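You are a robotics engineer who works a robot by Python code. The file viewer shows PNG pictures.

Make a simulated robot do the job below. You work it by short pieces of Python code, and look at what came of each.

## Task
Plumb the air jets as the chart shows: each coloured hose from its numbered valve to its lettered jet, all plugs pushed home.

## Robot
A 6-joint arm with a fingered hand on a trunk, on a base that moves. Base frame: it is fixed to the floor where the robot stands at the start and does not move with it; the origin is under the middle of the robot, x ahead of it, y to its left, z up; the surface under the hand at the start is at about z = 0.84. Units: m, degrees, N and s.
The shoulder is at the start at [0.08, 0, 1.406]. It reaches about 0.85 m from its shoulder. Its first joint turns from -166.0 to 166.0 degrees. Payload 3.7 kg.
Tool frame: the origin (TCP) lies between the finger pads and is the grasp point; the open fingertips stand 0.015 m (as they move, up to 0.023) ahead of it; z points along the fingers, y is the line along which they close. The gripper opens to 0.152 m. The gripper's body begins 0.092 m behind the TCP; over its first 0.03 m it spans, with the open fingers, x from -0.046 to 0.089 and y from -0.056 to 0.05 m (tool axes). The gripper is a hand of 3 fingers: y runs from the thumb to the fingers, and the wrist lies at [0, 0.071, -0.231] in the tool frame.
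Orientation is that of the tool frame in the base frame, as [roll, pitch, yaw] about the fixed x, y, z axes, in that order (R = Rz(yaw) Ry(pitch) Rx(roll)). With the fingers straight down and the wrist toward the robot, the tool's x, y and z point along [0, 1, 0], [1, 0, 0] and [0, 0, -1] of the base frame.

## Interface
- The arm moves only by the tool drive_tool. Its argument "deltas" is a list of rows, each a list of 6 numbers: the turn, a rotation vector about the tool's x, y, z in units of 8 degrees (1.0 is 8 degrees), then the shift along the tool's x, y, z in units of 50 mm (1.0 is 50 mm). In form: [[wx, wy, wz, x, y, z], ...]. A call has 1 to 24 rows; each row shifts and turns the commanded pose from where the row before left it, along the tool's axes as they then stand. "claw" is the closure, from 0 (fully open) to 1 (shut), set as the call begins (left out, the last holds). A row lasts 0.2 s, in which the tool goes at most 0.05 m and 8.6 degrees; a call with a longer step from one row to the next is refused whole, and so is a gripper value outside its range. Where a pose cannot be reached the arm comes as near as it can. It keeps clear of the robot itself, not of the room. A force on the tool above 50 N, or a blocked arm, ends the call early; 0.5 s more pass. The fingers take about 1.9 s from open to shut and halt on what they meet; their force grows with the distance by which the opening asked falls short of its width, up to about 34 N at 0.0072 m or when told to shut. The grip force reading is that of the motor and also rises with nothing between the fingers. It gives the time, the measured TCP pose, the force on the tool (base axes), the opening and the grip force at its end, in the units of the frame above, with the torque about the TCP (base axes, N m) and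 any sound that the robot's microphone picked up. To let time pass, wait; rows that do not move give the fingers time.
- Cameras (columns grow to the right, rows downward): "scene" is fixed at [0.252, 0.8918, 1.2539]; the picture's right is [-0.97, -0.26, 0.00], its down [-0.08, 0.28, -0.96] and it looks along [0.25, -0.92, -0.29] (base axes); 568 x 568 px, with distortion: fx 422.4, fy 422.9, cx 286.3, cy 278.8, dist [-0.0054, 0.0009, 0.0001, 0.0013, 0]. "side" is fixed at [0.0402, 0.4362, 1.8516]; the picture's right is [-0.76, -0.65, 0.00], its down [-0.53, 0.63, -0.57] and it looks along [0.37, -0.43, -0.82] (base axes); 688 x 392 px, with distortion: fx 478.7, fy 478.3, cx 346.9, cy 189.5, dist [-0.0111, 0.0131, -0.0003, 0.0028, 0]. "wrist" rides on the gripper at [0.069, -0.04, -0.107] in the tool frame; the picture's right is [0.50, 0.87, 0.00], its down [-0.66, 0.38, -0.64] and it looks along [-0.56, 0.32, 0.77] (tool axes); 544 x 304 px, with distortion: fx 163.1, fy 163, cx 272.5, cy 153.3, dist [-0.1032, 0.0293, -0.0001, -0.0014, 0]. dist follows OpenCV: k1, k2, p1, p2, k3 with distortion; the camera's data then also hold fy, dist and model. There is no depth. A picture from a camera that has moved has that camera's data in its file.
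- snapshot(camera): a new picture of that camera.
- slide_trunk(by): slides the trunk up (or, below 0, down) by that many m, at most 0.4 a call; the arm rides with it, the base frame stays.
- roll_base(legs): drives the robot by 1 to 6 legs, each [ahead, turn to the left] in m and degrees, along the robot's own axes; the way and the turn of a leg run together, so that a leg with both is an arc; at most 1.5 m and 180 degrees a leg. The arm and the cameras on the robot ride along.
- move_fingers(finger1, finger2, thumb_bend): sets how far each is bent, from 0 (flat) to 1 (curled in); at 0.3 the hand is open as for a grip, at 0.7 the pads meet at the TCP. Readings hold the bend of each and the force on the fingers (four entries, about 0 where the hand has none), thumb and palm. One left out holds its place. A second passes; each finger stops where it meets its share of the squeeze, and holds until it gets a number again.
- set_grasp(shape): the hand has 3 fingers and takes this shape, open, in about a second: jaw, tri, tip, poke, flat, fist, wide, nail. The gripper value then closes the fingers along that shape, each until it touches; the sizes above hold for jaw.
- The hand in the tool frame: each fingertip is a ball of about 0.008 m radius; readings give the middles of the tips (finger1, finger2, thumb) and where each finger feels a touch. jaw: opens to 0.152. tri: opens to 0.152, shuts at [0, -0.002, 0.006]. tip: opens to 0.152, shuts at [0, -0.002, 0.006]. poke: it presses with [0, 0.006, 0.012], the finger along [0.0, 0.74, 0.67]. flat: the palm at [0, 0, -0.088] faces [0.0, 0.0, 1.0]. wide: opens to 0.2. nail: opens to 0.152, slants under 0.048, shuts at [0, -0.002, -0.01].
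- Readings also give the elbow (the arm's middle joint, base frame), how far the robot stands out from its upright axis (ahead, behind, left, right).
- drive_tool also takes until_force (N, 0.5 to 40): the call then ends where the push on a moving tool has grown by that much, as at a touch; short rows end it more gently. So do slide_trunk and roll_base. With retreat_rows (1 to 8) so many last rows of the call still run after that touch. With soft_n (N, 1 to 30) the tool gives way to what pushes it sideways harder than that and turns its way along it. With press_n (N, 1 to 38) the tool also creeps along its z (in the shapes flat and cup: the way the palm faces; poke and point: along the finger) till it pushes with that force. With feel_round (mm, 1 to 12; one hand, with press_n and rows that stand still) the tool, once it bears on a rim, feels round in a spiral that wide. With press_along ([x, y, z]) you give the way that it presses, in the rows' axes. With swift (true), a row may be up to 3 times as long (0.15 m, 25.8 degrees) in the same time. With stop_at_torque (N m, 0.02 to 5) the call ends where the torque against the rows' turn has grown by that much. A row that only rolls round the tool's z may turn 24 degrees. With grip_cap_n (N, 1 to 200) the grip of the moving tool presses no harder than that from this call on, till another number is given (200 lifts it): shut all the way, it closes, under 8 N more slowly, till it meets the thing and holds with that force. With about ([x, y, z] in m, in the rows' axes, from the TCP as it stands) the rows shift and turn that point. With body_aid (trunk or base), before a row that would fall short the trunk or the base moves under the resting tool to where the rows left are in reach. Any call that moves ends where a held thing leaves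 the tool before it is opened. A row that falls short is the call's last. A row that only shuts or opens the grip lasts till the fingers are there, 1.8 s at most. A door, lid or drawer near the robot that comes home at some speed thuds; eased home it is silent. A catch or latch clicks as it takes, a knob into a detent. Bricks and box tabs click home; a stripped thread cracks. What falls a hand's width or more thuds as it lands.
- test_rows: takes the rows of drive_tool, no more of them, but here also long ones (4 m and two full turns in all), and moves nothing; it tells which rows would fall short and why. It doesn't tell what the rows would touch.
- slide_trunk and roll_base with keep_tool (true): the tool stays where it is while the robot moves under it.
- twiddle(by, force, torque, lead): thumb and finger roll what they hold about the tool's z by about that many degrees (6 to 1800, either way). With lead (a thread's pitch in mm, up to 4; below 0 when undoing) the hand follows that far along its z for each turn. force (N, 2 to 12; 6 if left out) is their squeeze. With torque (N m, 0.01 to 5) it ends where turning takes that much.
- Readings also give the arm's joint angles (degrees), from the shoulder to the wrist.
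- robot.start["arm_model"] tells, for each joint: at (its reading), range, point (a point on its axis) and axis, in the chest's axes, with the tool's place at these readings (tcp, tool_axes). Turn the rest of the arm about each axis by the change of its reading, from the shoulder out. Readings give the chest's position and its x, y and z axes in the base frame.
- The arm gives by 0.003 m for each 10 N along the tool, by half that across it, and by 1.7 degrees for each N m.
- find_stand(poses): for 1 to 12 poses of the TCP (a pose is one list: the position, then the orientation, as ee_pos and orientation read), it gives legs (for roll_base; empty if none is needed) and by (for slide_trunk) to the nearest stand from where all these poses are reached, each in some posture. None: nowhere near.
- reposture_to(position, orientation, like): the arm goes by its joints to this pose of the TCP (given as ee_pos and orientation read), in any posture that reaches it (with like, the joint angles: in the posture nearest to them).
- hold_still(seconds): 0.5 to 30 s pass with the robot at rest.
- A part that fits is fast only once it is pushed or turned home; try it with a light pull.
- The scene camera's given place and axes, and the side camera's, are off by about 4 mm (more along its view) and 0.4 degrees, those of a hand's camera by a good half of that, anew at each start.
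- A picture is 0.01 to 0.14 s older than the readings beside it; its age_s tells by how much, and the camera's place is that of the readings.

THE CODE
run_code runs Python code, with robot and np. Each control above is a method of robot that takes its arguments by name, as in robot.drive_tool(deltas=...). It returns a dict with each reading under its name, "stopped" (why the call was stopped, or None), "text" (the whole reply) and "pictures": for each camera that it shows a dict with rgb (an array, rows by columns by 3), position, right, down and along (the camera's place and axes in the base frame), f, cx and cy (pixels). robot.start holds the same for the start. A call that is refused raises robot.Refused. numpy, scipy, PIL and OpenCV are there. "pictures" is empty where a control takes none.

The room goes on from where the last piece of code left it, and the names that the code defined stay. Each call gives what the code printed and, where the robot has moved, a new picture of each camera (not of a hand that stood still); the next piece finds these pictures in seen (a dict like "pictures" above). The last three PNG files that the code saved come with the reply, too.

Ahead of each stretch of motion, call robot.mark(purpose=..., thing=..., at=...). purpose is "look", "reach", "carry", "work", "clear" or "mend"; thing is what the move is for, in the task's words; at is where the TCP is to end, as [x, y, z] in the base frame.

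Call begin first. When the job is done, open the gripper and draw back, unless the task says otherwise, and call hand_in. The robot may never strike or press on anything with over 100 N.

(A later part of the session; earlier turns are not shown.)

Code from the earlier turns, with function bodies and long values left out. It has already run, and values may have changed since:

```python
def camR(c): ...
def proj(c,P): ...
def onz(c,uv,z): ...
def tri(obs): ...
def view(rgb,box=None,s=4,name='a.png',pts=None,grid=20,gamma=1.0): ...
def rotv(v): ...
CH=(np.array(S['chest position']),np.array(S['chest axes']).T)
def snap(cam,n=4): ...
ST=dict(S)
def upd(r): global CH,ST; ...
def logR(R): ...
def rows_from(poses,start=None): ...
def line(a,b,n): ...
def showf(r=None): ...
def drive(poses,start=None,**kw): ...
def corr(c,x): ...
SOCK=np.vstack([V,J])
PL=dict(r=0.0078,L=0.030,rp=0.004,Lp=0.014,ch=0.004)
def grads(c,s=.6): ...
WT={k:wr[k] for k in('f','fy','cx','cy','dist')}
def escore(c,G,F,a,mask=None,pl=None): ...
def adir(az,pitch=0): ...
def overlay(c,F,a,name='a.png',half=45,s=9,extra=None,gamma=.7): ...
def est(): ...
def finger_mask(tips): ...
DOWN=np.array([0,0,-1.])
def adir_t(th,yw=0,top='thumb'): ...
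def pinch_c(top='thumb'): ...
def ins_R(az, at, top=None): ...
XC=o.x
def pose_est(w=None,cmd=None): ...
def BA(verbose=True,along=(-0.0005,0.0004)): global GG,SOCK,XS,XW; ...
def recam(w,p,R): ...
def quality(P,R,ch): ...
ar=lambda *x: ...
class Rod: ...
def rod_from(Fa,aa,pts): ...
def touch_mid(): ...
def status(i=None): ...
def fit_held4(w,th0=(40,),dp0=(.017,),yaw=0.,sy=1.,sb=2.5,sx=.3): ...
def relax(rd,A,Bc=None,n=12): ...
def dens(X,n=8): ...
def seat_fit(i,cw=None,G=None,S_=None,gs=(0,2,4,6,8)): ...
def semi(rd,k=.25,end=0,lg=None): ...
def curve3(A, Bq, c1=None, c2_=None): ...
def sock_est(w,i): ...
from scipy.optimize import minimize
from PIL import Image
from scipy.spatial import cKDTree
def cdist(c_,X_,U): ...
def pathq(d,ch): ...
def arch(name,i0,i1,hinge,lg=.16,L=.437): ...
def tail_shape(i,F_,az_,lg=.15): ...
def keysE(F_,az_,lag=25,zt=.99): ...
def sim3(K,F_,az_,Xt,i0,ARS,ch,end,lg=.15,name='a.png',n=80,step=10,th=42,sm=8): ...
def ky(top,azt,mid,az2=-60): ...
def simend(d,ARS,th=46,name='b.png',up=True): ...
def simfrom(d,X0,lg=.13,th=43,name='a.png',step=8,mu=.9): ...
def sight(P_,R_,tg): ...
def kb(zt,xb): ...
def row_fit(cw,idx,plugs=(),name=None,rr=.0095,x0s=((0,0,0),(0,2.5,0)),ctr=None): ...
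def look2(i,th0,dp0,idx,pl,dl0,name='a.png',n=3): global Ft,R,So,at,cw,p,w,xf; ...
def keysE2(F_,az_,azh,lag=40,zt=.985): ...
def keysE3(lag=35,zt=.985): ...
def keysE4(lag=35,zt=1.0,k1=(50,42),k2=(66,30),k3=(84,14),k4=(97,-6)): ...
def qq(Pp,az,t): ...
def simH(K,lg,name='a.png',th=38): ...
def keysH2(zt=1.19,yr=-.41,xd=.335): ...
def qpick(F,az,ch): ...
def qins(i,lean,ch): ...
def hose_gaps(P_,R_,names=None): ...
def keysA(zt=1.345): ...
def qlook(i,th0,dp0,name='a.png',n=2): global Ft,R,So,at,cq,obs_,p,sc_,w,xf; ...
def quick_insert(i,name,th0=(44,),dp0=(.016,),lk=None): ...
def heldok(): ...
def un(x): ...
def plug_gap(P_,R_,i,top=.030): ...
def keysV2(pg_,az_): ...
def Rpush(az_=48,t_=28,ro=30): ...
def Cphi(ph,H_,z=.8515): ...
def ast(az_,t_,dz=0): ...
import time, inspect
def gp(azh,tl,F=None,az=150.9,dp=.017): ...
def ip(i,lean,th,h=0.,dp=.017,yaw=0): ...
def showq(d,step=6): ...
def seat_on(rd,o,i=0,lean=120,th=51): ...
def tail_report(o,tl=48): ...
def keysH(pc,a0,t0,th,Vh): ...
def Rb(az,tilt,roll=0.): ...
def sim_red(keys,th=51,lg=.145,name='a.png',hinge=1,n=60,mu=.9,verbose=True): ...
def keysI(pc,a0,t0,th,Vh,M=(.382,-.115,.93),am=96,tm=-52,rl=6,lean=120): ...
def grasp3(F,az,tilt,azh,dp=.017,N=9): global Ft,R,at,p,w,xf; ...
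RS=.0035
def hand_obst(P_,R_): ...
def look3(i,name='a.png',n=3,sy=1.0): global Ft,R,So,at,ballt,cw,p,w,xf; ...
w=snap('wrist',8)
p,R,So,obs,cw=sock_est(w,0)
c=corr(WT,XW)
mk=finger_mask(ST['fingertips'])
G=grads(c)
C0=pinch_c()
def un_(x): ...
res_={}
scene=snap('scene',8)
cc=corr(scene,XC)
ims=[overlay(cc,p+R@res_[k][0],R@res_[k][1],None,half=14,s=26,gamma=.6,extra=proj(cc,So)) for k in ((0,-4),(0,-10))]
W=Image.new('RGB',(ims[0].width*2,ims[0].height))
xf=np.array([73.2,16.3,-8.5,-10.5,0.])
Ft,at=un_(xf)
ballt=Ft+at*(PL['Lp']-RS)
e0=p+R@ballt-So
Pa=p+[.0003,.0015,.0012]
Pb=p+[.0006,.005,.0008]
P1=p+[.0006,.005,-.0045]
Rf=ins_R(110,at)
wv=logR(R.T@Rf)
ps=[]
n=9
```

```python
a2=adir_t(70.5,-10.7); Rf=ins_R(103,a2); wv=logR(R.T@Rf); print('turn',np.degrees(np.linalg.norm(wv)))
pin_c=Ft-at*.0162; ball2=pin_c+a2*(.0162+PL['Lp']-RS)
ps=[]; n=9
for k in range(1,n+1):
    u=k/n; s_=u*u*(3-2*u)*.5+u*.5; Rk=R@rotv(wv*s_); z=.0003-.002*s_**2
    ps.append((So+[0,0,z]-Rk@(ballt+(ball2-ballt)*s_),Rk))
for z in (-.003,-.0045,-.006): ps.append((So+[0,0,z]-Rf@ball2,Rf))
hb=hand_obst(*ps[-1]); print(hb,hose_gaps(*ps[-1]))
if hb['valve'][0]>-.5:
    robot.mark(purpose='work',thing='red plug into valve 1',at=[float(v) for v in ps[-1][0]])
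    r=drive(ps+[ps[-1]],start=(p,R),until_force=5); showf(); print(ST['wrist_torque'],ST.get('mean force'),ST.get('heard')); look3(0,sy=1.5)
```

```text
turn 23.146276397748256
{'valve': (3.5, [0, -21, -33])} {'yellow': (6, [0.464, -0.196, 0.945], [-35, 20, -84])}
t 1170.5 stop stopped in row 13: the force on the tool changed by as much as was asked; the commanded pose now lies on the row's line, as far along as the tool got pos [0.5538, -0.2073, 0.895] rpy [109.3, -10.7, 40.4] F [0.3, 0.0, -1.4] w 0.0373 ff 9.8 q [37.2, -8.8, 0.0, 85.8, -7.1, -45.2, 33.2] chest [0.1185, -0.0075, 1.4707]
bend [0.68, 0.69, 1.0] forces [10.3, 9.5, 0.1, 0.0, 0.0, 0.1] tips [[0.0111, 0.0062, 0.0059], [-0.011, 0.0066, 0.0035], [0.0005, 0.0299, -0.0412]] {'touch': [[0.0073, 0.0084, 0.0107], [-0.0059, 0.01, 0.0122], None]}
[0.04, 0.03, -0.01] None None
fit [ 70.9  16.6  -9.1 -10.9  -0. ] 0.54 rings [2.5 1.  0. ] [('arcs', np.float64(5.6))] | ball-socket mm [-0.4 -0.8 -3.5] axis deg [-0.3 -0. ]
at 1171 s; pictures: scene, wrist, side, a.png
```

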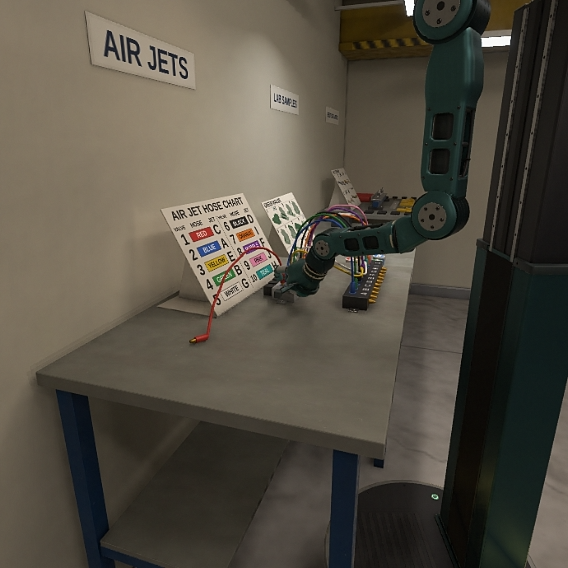

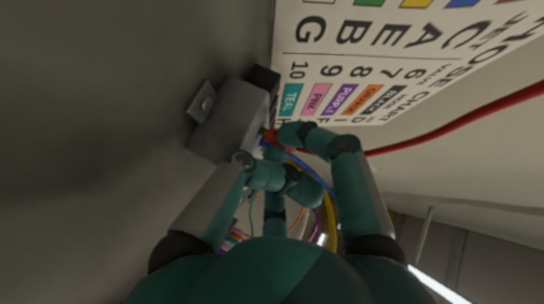

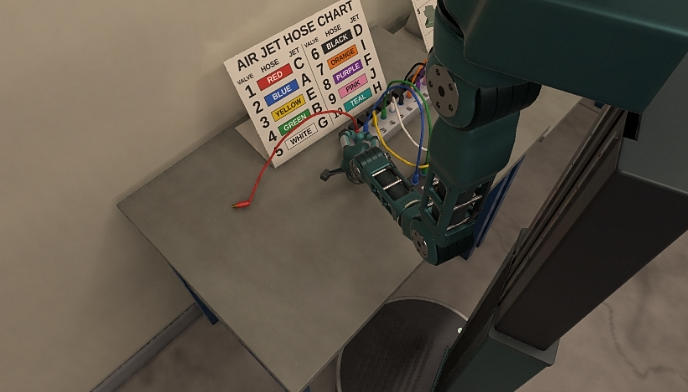

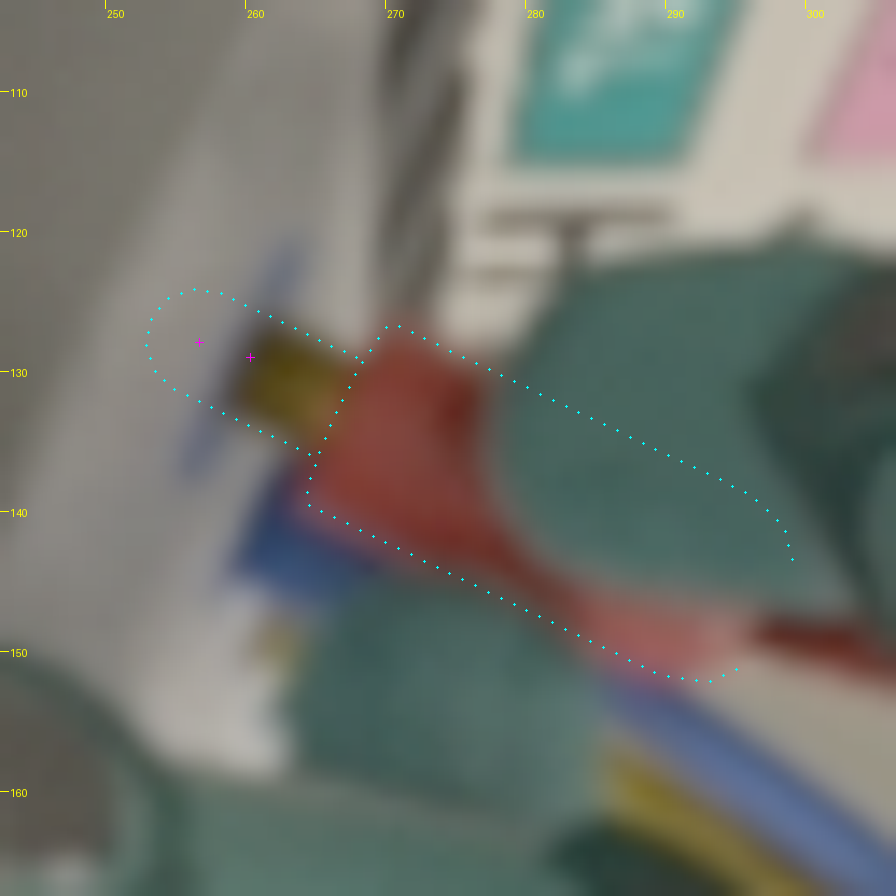

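```python
pc_=ar(0,.0067,.006)
axp=p+R@(Ft-at*.0165); So=SOCK[0]+[.0018,.0005,-.0007]; gap=(p+R@Ft-So)[2]; print(np.round((axp-So)*1000,1),gap)
tgt=np.r_[(axp[:2]+So[:2])/2,So[2]+gap+.017]
Rn=ins_R(115,adir_t(55,0)); Pn=tgt-Rn@(pc_+[-.0003,0,0]); wv=logR(R.T@Rn); c0=p+R@pc_
ps=[]
for u in (.12,.3,.5,.7,.88,1.):
    Rk=R@rotv(wv*u); ps.append((c0+(Pn+Rn@pc_-c0)*u**1.3-Rk@pc_,Rk))
print(np.degrees(np.linalg.norm(wv)),np.round((Pn+Rn@pc_-c0)*1000,1))
for x in ps+[(Pn-[0,0,.009],Rn)]: print(hand_obst(*x),{k:v[0] for k,v in hose_gaps(*x).items()},np.round((x[1].T@(tgt-x[0])-pc_)*1000,1))
ok=min(hand_obst(*x)['valve'][0] for x in ps)>1.5
if ok:
    robot.mark(purpose='mend',thing='centre the pinch on the red plug in valve 1',at=[float(v) for v in Pn])
    r=upd(robot.move_fingers(finger1=.668,finger2=.65)); showf(); print(ST['force'])
    r=drive(ps,start=(p,R),until_force=5); showf()
    w=snap('wrist',3); p,R=pose_est(w); cw=corr(recam(w,p,R),XW); overlay(cw,So+[0,0,gap],DOWN,'a.png',half=32,s=14,gamma=.55,extra=proj(cw,So))
```

```text
[ 0.4 -0.3 24.7] 0.00818615092115571
23.54982681506347 [ 5.1 -5.7  0.5]
{'valve': (7.1, [0, -21, -33])} {'yellow': 6} [0.2 3.  6.4]
{'valve': (9.3, [0, -21, -33])} {'yellow': 6} [0.5 2.8 5.3]
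{'valve': (11.7, [0, -21, -33])} {'yellow': 7} [0.5 2.3 3.8]
{'valve': (14.0, [0, -21, -33]), 'plugs': (19.7, [-12, 7, 5])} {} [0.3 1.6 2.3]
{'valve': (14.6, [-10, 6, 7]), 'plugs': (18.7, [-12, 7, 5])} {} [0.  0.7 0.9]
{'valve': (14.9, [10, 6, 7]), 'plugs': (18.0, [-12, 7, 5])} {} [-0.3  0.  -0. ]
{'valve': (5.9, [10, 6, 7]), 'plugs': (18.0, [-12, 7, 5])} {} [-0.3  7.4 -5.2]
bend [0.67, 0.65, 1.0] forces [1.8, 0.1, 0.1, 0.0, 0.0, 0.1] tips [[0.0119, 0.0066, 0.0072], [-0.0157, 0.0091, 0.0063], [-0.0002, 0.0296, -0.0402]] {'touch': [[0.0053, 0.0075, 0.0072], None, None]}
[1.0, 1.5, 0.8]
t 1174.0 stop None pos [0.5607, -0.2111, 0.8977] rpy [124.8, -0.1, 25.1] F [0.6, -0.2, -0.4] w 0.0372 ff 0.7 q [30.8, 3.1, 0.0, 84.8, -11.6, -77.9, 49.9] chest [0.1187, -0.0073, 1.4708]
bend [0.67, 0.65, 1.0] forces [1.0, 0.0, 0.0, 0.0, 0.1, 0.1] tips [[0.0119, 0.0071, 0.0058], [-0.0157, 0.0091, 0.0063], [0.0001, 0.0288, -0.0408]] {'touch': [[0.0045, 0.0053, 0.0036], None, None]}
at 1174 s; pictures: scene, wrist, side, a.png
```

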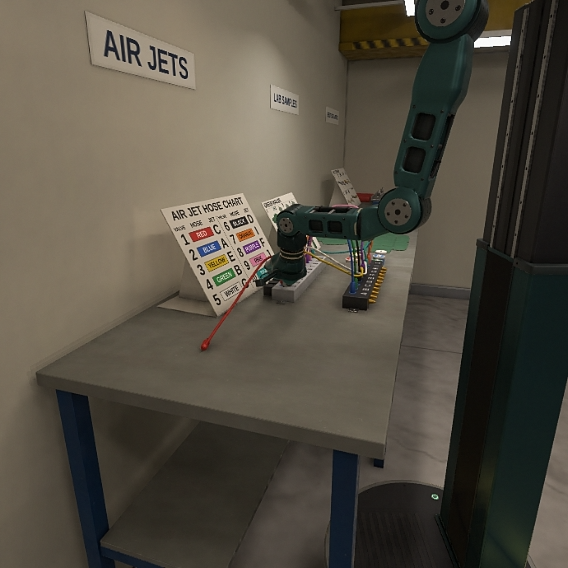

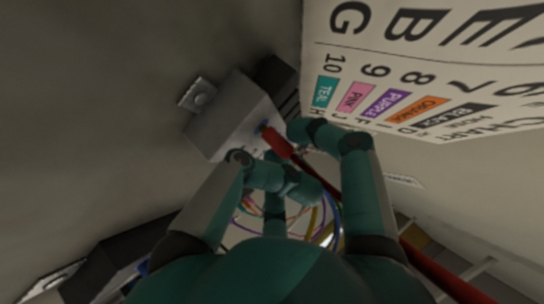

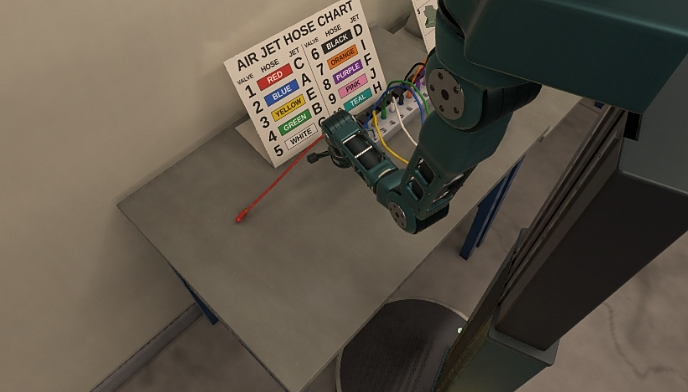

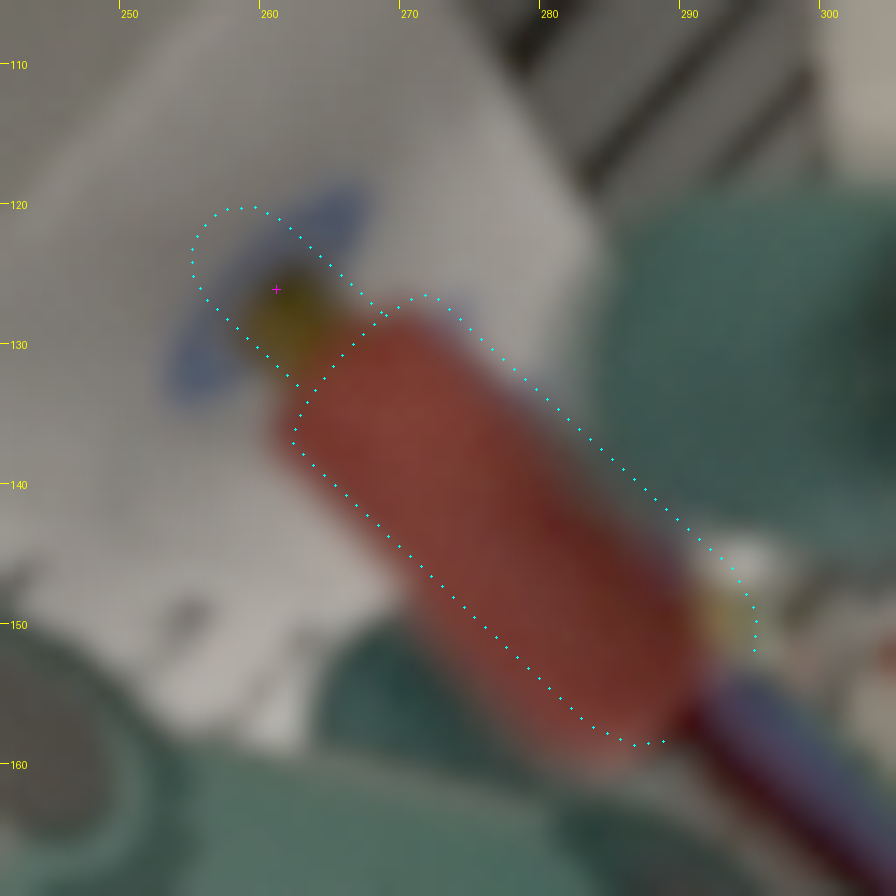

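```python
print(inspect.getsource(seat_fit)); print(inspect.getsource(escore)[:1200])
w=snap('wrist',6); p,R,So2,obs,cw=sock_est(w,0); print(np.round((So2-SOCK[0])*1000,1),obs)
c=corr(WT,XW); c['rgb']=w['rgb']
view(w['rgb'],(235,100,385,230),s=7,name='a.png',grid=10,gamma=.55,pts=proj(c,np.array(ST['fingertips'])))
side=snap('side',6); scene=snap('scene',6); cs=corr(side,XS); cc=corr(scene,XC)
i1=view(side['rgb'],(225,95,385,235),s=5,name=None,grid=10,gamma=.8); i2=view(scene['rgb'],(185,220,345,360),s=5,name=None,grid=10,gamma=.8)
W=Image.new('RGB',(i1.width+i2.width,i1.height)); W.paste(i1,(0,0)); W.paste(i2,(i1.width,0)); W.save('c.png')
```

```text
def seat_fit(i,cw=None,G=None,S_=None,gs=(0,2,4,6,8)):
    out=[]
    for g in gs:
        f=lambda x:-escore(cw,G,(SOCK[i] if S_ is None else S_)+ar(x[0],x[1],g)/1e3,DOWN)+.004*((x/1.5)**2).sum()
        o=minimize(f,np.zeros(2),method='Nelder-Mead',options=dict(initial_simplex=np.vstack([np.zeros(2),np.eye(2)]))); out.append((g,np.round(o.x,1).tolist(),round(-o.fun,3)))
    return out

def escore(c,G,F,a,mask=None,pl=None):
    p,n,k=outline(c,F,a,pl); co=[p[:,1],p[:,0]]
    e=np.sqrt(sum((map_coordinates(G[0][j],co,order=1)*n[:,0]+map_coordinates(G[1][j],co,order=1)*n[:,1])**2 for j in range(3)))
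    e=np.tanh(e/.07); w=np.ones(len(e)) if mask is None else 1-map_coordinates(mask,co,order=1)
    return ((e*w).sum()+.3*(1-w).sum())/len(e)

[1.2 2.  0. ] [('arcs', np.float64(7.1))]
at 1176 s; pictures: a.png, c.png
```

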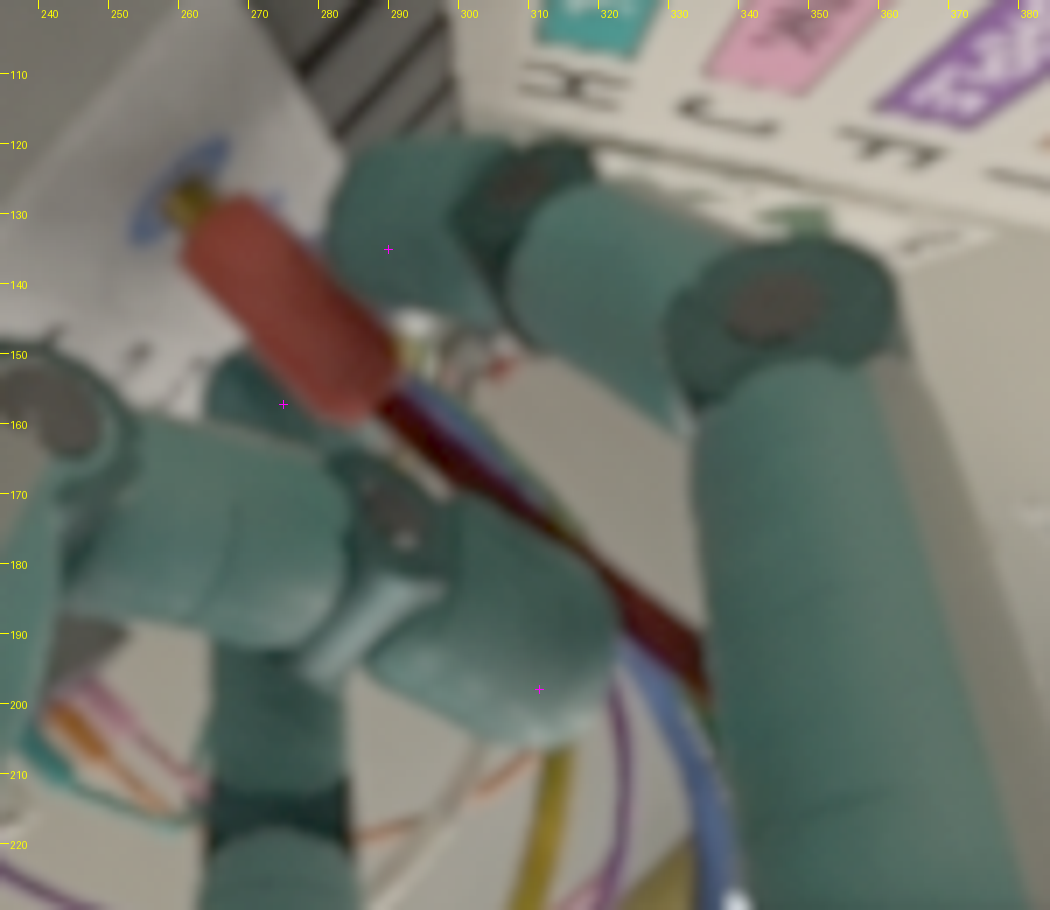

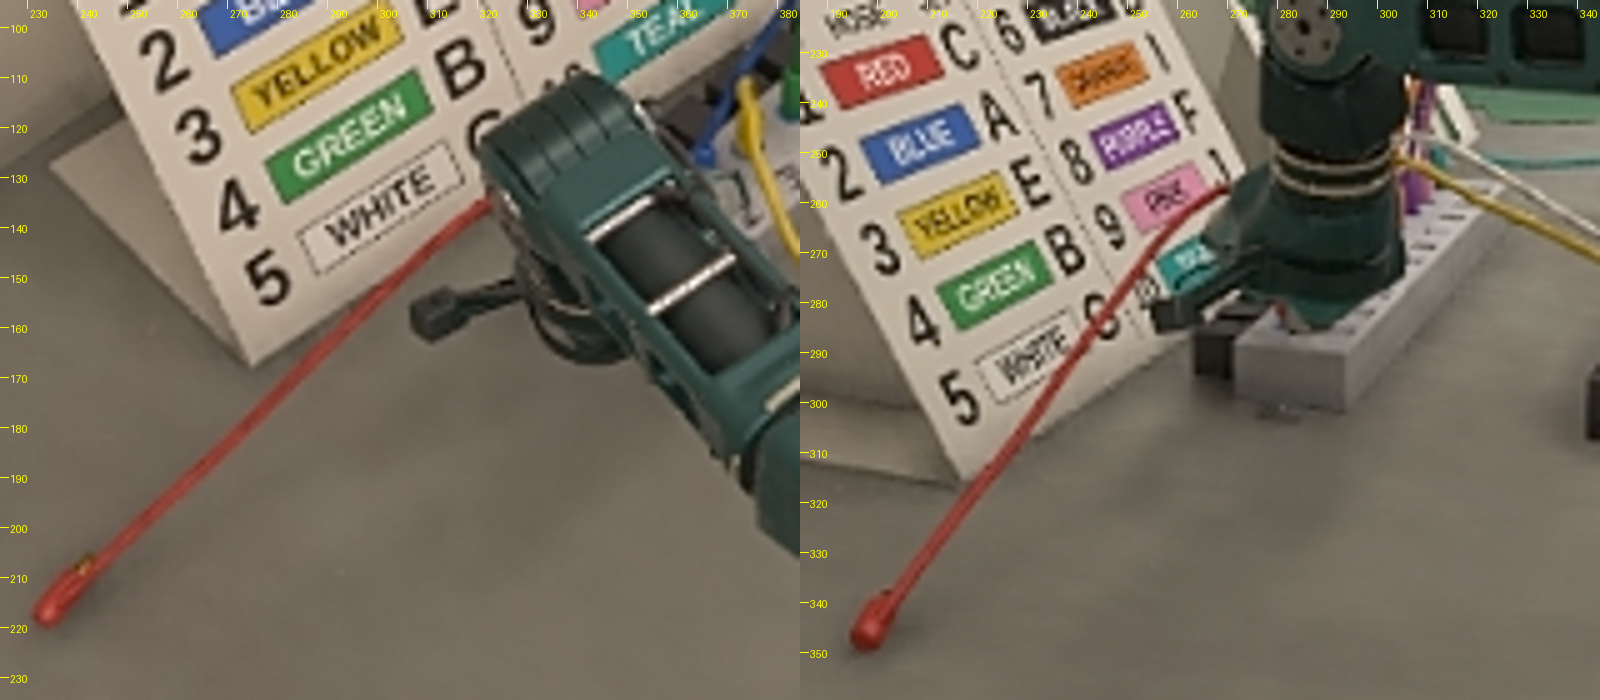

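```python
G=grads(cw); mk=np.zeros(w['rgb'].shape[:2]); f1w=p+R@np.array(ST['fingertips'][0])
So=SOCK[0]+[.0015,.0012,-.0005]
def un2(x):
    a=-np.array([np.tan(np.radians(x[0])),np.tan(np.radians(x[1])),1.]); a/=np.linalg.norm(a); return So+ar(x[3],x[4],0)/1e3-a*x[2]/1e3,a
out=[]
for ty in (0,6,12,18,24,30,36):
    f=lambda y:-escore(cw,G,*un2(np.r_[y[0],ty,y[1:]]))+.004*((y[2]/1.)**2+(y[3]/1.)**2)
    o=min([minimize(f,x0,method='Nelder-Mead',options=dict(xatol=.03,fatol=1e-5,initial_simplex=x0+np.vstack([np.zeros(4),np.diag([3,1.,1,1])]))) for x0 in (np.array([-4,8,0,0.]),np.array([2,6,0,0.]))],key=lambda o:o.fun)
    F_,a_=un2(np.r_[o.x[0],ty,o.x[1:]]); d1=np.linalg.norm(np.cross(f1w-F_,a_)); ax_=F_+a_*((p+R@pc_-F_)@a_)
    print(ty,np.round(o.x,1),round(-o.fun,3),'f1 dist %.1f'%(d1*1e3),'axis in tool - pinch',np.round((R.T@(ax_-p)-pc_)*1e3,1),'dp %.1f'%((F_-ax_)@a_*1e3)); out.append((o.fun,F_,a_))
ims=[overlay(cw,*out[k][1:],None,half=30,s=13,gamma=.55,extra=proj(cw,So)) for k in (2,4)]
W=Image.new('RGB',(ims[0].width*2,ims[0].height)); W.paste(ims[0],(0,0)); W.paste(ims[1],(ims[0].width,0)); W.save('a.png')
```

```text
0 [-3.7  7.2 -0.3 -0.2] 0.672 f1 dist 14.6 axis in tool - pinch [-2.6 -1.  -1.2] dp 17.9
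6 [-3.2  8.  -0.3 -0.4] 0.684 f1 dist 13.7 axis in tool - pinch [-1.3 -2.5 -2.8] dp 16.9
12 [-2.3  9.1 -0.3 -0.6] 0.703 f1 dist 13.2 axis in tool - pinch [-0.  -4.2 -3.9] dp 15.5
18 [-1.9  9.9 -0.3 -0.8] 0.721 f1 dist 13.3 axis in tool - pinch [ 1.2 -6.2 -4.7] dp 14.0
24 [-0.9 11.5 -0.3 -0.8] 0.735 f1 dist 13.8 axis in tool - pinch [ 2.3 -8.5 -5.1] dp 11.6
30 [ 0.5 13.4 -0.5 -1. ] 0.758 f1 dist 14.7 axis in tool - pinch [  3.2 -10.9  -4.9] dp 8.7
36 [ 1.  15.6 -0.3 -0.8] 0.757 f1 dist 16.1 axis in tool - pinch [  4.  -13.4  -4.3] dp 4.9
at 1176 s; pictures: a.png
```

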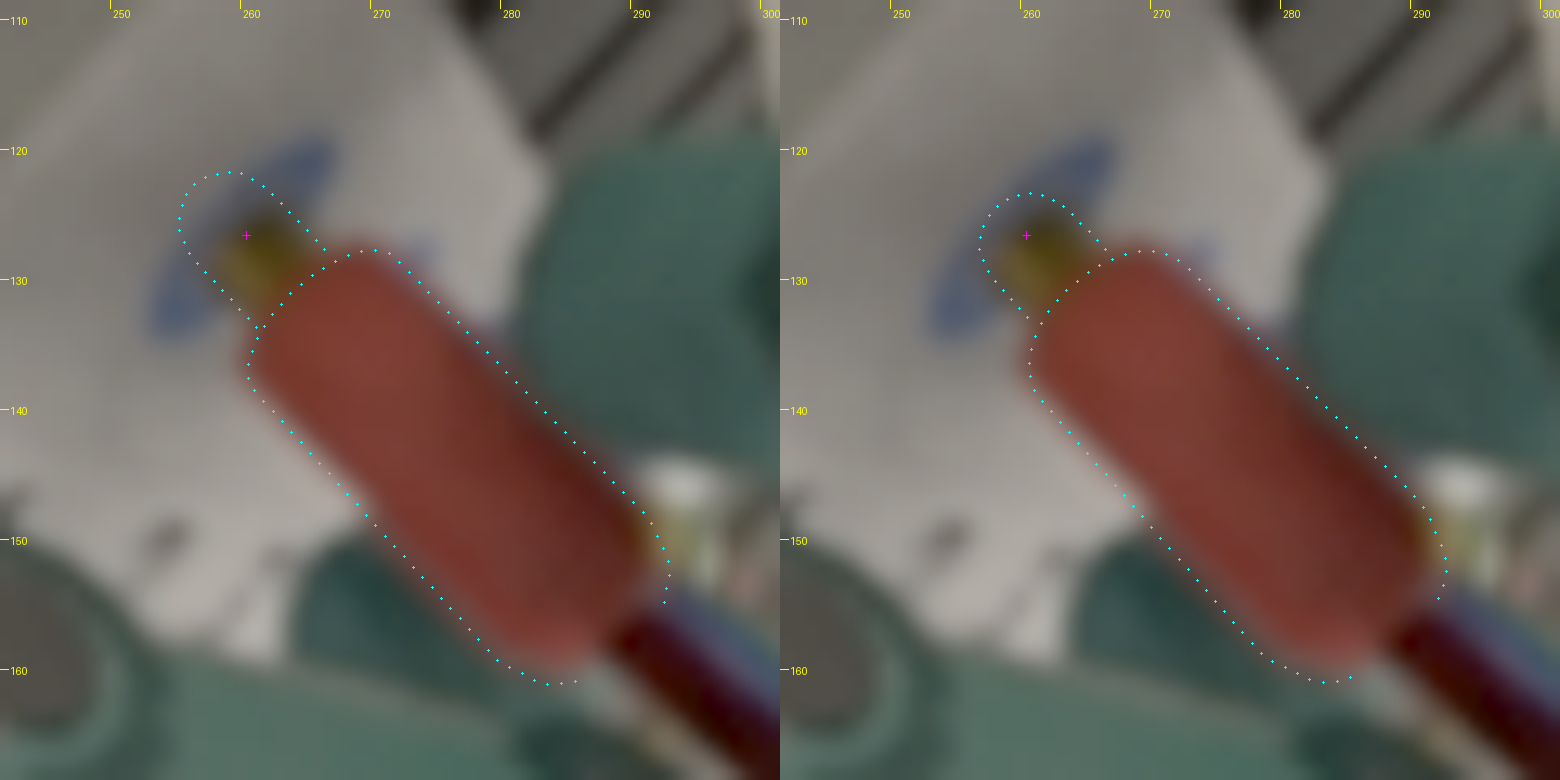

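```python
view(w['rgb'],(270,140,544,304),s=5.5,name='a.png',grid=10,gamma=.6)
Hb=onz(cs,(233.5,218),.846); Hb2=tri([(cs,(233.5,217.5)),(cc,(197.5,346.5))]); print(Hb,Hb2, onz(cs,(241.5,206.5),.846))
i1=view(side['rgb'],(220,190,265,230),s=16,name=None,grid=10,gamma=.7); i2=view(scene['rgb'],(180,320,225,360),s=16,name=None,grid=10,gamma=.7)
W=Image.new('RGB',(i1.width+i2.width,i1.height)); W.paste(i1,(0,0)); W.paste(i2,(i1.width,0)); W.save('b.png')
```

```text
[0.6426 0.1453 0.846 ] (array([0.6478, 0.1432, 0.8417]), [array([-0.5, -0.3]), array([0.6, 0.3])]) [0.6524 0.1101 0.846 ]
at 1176 s; pictures: a.png, b.png
```

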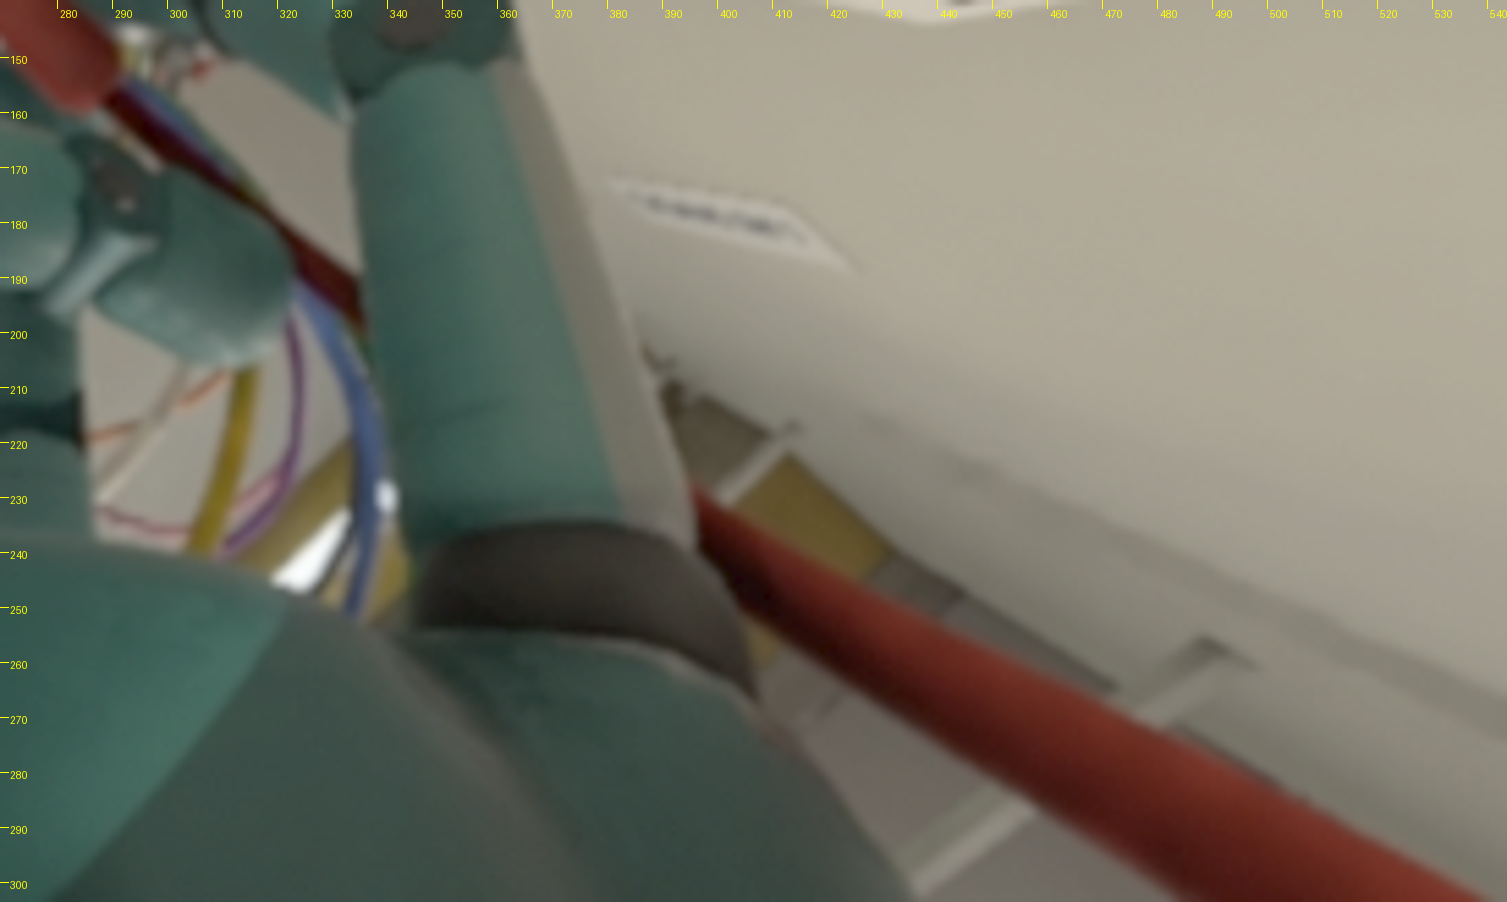

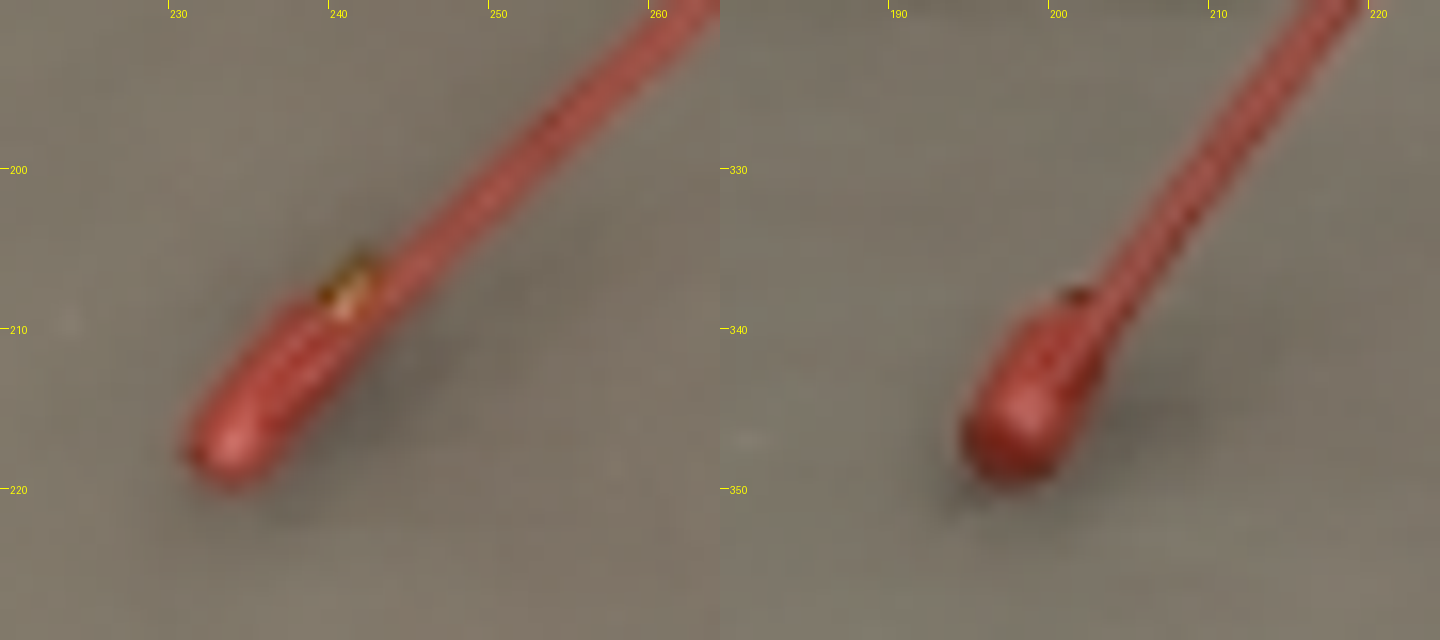

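```python
ow=np.array([(290,158.5),(298,165),(326,187.5),(334,193.5),(400,239),(420,252),(440,264.5),(460,277),(480,288.5)]); os_=np.array([(322,135.2),(305,150),(285,169),(265,188),(246,206)]); oc=np.array([(270,256.5),(262,261),(255,269),(245,283),(235,298),(225,312),(212,328)])
def px_err(cam,X,obs):
    Xd=dens(X,30); q=(Xd-cam['position'])@camR(cam).T; Xd=Xd[(q[:,2]>.01)&(np.hypot(q[:,0],q[:,1])<2.2*q[:,2])]; U=proj(cam,Xd); dd,ii=cKDTree(U).query(obs); ii=np.clip(ii,1,len(U)-2)
    t=U[ii+1]-U[ii-1]; t/=np.linalg.norm(t,axis=1)[:,None]; e=obs-U[ii]; return t[:,0]*e[:,1]-t[:,1]*e[:,0]
Hb=ar(.645,.146,.8465); af=adir(284); Ffar=Hb+af*.029
for k,ty in enumerate((0,6,12,18,24,30,36)):
    _,F_,a_=out[k]; t=np.linspace(0,1,12)[1:-1]; P=F_-a_*.03+(Hb-F_+a_*.03)*t[:,None]+np.outer(np.sin(np.pi*t**.6)*.06,[0,0,1])
    X0=rod_from(F_,a_,np.vstack([P,Hb,Hb+adir(77)*.044])); rd=Rod(X0,.145,.15,.9,.435); semi(rd,.0001,1); relax(rd,(F_,a_),(Ffar,af),8)
    print(ty,'top %.3f'%rd.X[:,2].max(),'kap %.1f'%np.linalg.norm(rd.kap()),'wrist',np.round(px_err(cw,rd.X,ow)).astype(int),'side',np.round(px_err(cs,rd.X,os_),1),'scene',np.round(px_err(cc,rd.X,oc),1))
print(np.round(curve3(os_[:3],oc),3))
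for u in oc[:4]:
    es=[tri([(cc,u),(cw,v)]) for v in dens(np.vstack([ow,[(505,302)]]),20)]; j=np.argmin([np.abs(e[1]).sum() for e in es]); print(u,np.round(es[j][0],3),np.round(np.abs(es[j][1]).sum(),1))
```

```text
0 top 0.971 kap 18.9 wrist [  0  -1  -5  -6 -14 -15 -17 -18 -21] side [2.  1.7 1.8 1.6 0.4] scene [1.8 3.1 3.1 2.7 2.  1.5 1.4]
6 top 0.975 kap 15.5 wrist [  0  -2  -7  -8 -23 -27 -32 -36 -41] side [2.2 1.9 2.  1.9 0.6] scene [1.3 2.6 2.7 2.4 1.9 1.5 1.4]
12 top 0.978 kap 12.7 wrist [  0  -2  -7  -9 -30 -37 -44 -51 -58] side [3.  2.8 3.1 2.8 1.1] scene [1.3 2.8 3.  3.  2.5 1.9 1.7]
18 top 0.977 kap 10.8 wrist [  0  -2 -10 -12 -42 -53 -64 -75 -86] side [6.4 7.2 7.9 6.8 3. ] scene [3.3 6.  6.9 7.3 6.4 5.1 3.4]
24 top 0.973 kap 9.9 wrist [   0   -2  -12  -15  -55  -69  -83  -98 -113] side [10.4 13.2 15.1 13.1  4. ] scene [ 6.7 10.8 13.  14.1 12.8 10.2  6.2]
30 top 0.965 kap 10.0 wrist [   0   -2  -14  -18  -66  -83 -100 -117 -135] side [13.5 18.7 23.  20.4  4. ] scene [ 8.7 14.8 19.2 22.1 20.6 16.4  9.6]
36 top 0.955 kap 10.8 wrist [  -1   -3  -18  -23  -81 -101 -121 -141 -161] side [15.7 23.4 31.   8.6  4. ] scene [ -6.9 -15.  -22.3  30.5  29.7  23.5   4.6]
[[ 0.578 -0.111  0.974]
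 [ 0.58  -0.054  0.97 ]
 [ 0.598 -0.     0.935]]
[270.  256.5] [ 0.575 -0.149  0.973] 0.1
[262. 261.] [ 0.583 -0.12   0.967] 41.5
[255. 269.] [ 0.588 -0.105  0.942] 168.1
[245. 283.] [ 0.589 -0.004  0.936] 24.9
at 1176 s; pictures: none, as the robot has not moved
```

```python
sh=R@ar(0,-.0033,-.0033); print(np.round(sh*1000,1))
robot.mark(purpose='mend',thing='centre the pinch on the red plug in valve 1',at=[float(v) for v in p+sh])
r=drive([(p+sh*.5,R),(p+sh,R)],start=(p,R)); showf()
r=upd(robot.move_fingers(finger1=1,finger2=1)); showf(); print(ST['force'],ST['wrist_torque'],ST.get('heard'))
w=snap('wrist',4); p,R,So2,obs,cw=sock_est(w,0); G=grads(cw); print(np.round((So2-SOCK[0])*1000,1),obs)
tm=touch_mid(); print('touch-socket',None if tm is None else np.round((p+R@tm-So)*1000,1),'pinch-socket',np.round((p+R@pinch_c()-So)*1000,1))
for yw in (6,2,-2):
    Ft,at,xf,s_,c=fit_held4(w,th0=(48,),dp0=(.016,),yaw=yw,sy=.3,sb=6); a_=R@at; F_=p+R@Ft; print(np.round(xf,1),round(s_,3),'axis',np.round(np.degrees(np.arcsin(a_[:2])),1),'at mouth',np.round((F_+a_*(So[2]-F_[2])/a_[2]-So)*1000,1),'gap %.1f'%((F_[2]-So[2])*1e3))
    if yw==2: overlay(c,Ft,at,'a.png',half=32,s=14,gamma=.55,extra=proj(cw,So))
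```

```text
[-1.9  4.2 -0.8]
t 1176.8 stop None pos [0.5586, -0.2086, 0.8986] rpy [124.6, -0.2, 25.1] F [1.6, -0.1, 0.0] w 0.0379 ff 0.7 q [30.3, 2.6, 0.0, 85.4, -11.6, -78.0, 50.4] chest [0.1184, -0.0074, 1.4708]
bend [0.66, 0.65, 0.99] forces [0.9, 0.0, 0.1, 0.0, 0.0, 0.0] tips [[0.0136, 0.0079, 0.0067], [-0.0148, 0.0086, 0.0066], [-0.001, 0.03, -0.0394]] {'touch': [[0.0069, 0.0078, 0.0058], None, None]}
bend [0.65, 0.7, 1.0] forces [13.2, 14.5, 0.1, 0.0, 0.1, 0.0] tips [[0.0146, 0.0086, 0.0061], [-0.0087, 0.0051, 0.0033], [-0.001, 0.03, -0.0394]] {'touch': [[0.0106, 0.008, 0.0042], [-0.0038, 0.005, 0.0045], None]}
[-0.6, -2.4, -0.1] [0.0, 0.03, -0.05] None
[1.4 3.4 0. ] [('arcs', np.float64(6.4))]
touch-socket [ 0.8  5.4 25.5] pinch-socket [ 0.6  4.8 25.5]
[59.9 18.1 -0.8  5.9 -0.2] 0.485 axis [3.6 6.7] at mouth [1.  6.3 0. ] gap 7.5
[50.6 17.7 -0.2  1.9 -0.1] 0.507 axis [ 3.8 -3.4] at mouth [0.9 2.4 0. ] gap 7.9
[44.6 18.1 -0.4 -2.1 -0.1] 0.532 axis [  2.7 -10.6] at mouth [ 0.5 -1.   0. ] gap 7.9
at 1178 s; pictures: scene, wrist, side, a.png
```

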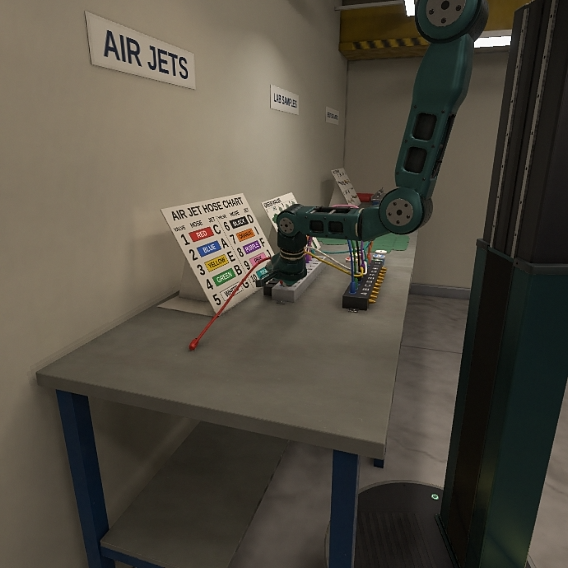

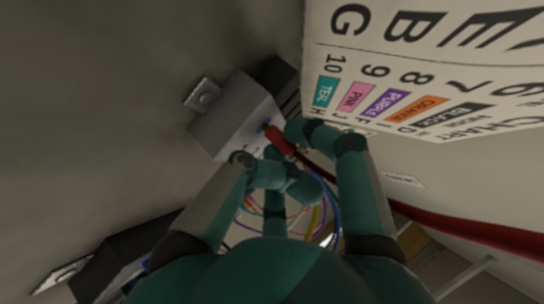

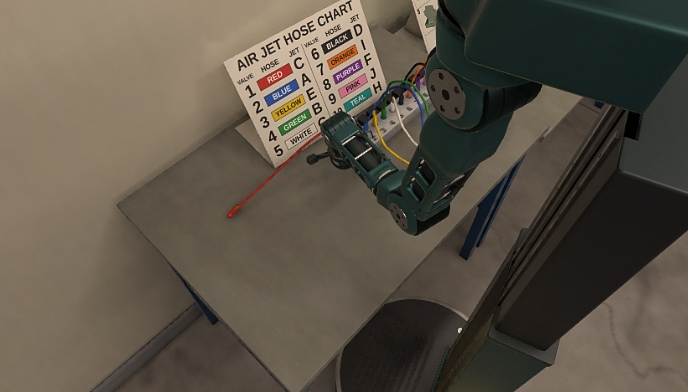

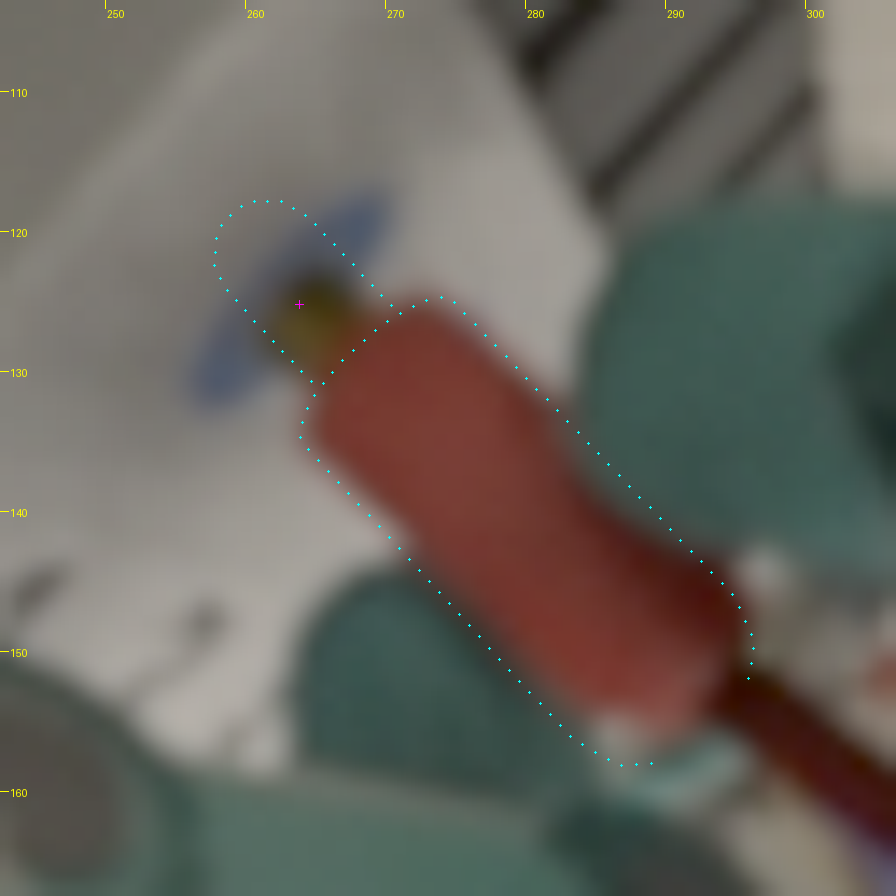

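```python
So=SOCK[0]+[.0014,.001,-.0007]; piv=So-[0,0,.002]; pm=p+R@((touch_mid()+pinch_c())/2); a_=piv-pm; L_=np.linalg.norm(a_); a_/=L_
at=R.T@a_; Ft=R.T@(So+[0,0,.0078]-p)+(R.T@(pm-piv)*[1,1,1])*0; Ft=R.T@(piv-a_*.0098-p); print(np.round(np.degrees(np.arcsin(a_[:2])),1))
wv=np.cross(a_,DOWN); wv=wv/np.linalg.norm(wv)*np.arcsin(np.linalg.norm(wv))
ps=[(piv+rotv(wv*u)@(p-piv)-[0,0,.0008*u],rotv(wv*u)@R) for u in (.2,.5,.8,1.)]; Pu,Ru=ps[-1]
ps+=line((Pu,Ru),(Pu-[0,0,.0135],Ru),7); ps+=[ps[-1]]*2
for x in (ps[3],(Pu-[0,0,.008],Ru)): print(int(quality(*x,CH)[0]),hand_obst(*x),{k:v[0] for k,v in hose_gaps(*x).items()})
if min(v[0] for v in hand_obst(Pu-[0,0,.008],Ru).values())>2:
    robot.mark(purpose='work',thing='red plug into valve 1',at=[float(v) for v in Pu-[0,0,.008]])
    r=upd(robot.drive_tool(deltas=rows_from(ps,(p,R)),until_force=17)); status(); showf()
    w=snap('wrist',4); view(w['rgb'],(235,95,325,185),s=9,name='a.png',grid=10,gamma=.55)
```

```text
[ -1.5 -10.9]
31 {'valve': (12.8, [-10, 6, 7]), 'plugs': (17.2, [-12, 7, 5])} {'yellow': 1}
33 {'valve': (4.8, [-10, 6, 7]), 'plugs': (17.2, [-12, 7, 5])} {'yellow': 4}
t 1181.4 stop None F [0.8, -0.2, 6.4] T [-0.03, 0.02, -0.03] ff [12.1, 11.1, 0.0] heard None | front gap [ 2.1  1.  -2.3] touch [-0.2  1.5 16.5] tipsx [10.8 -9.6]
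bend [0.7, 0.69, 1.0] forces [12.1, 11.1, 0.0, 0.1, 0.0, 0.0] tips [[0.0108, 0.006, 0.0021], [-0.0096, 0.0058, 0.0051], [0.0004, 0.0297, -0.0395]] {'touch': [[0.0086, 0.007, 0.0012], [-0.0059, 0.0052, 0.0051], None]}
at 1182 s; pictures: scene, wrist, side, a.png
```

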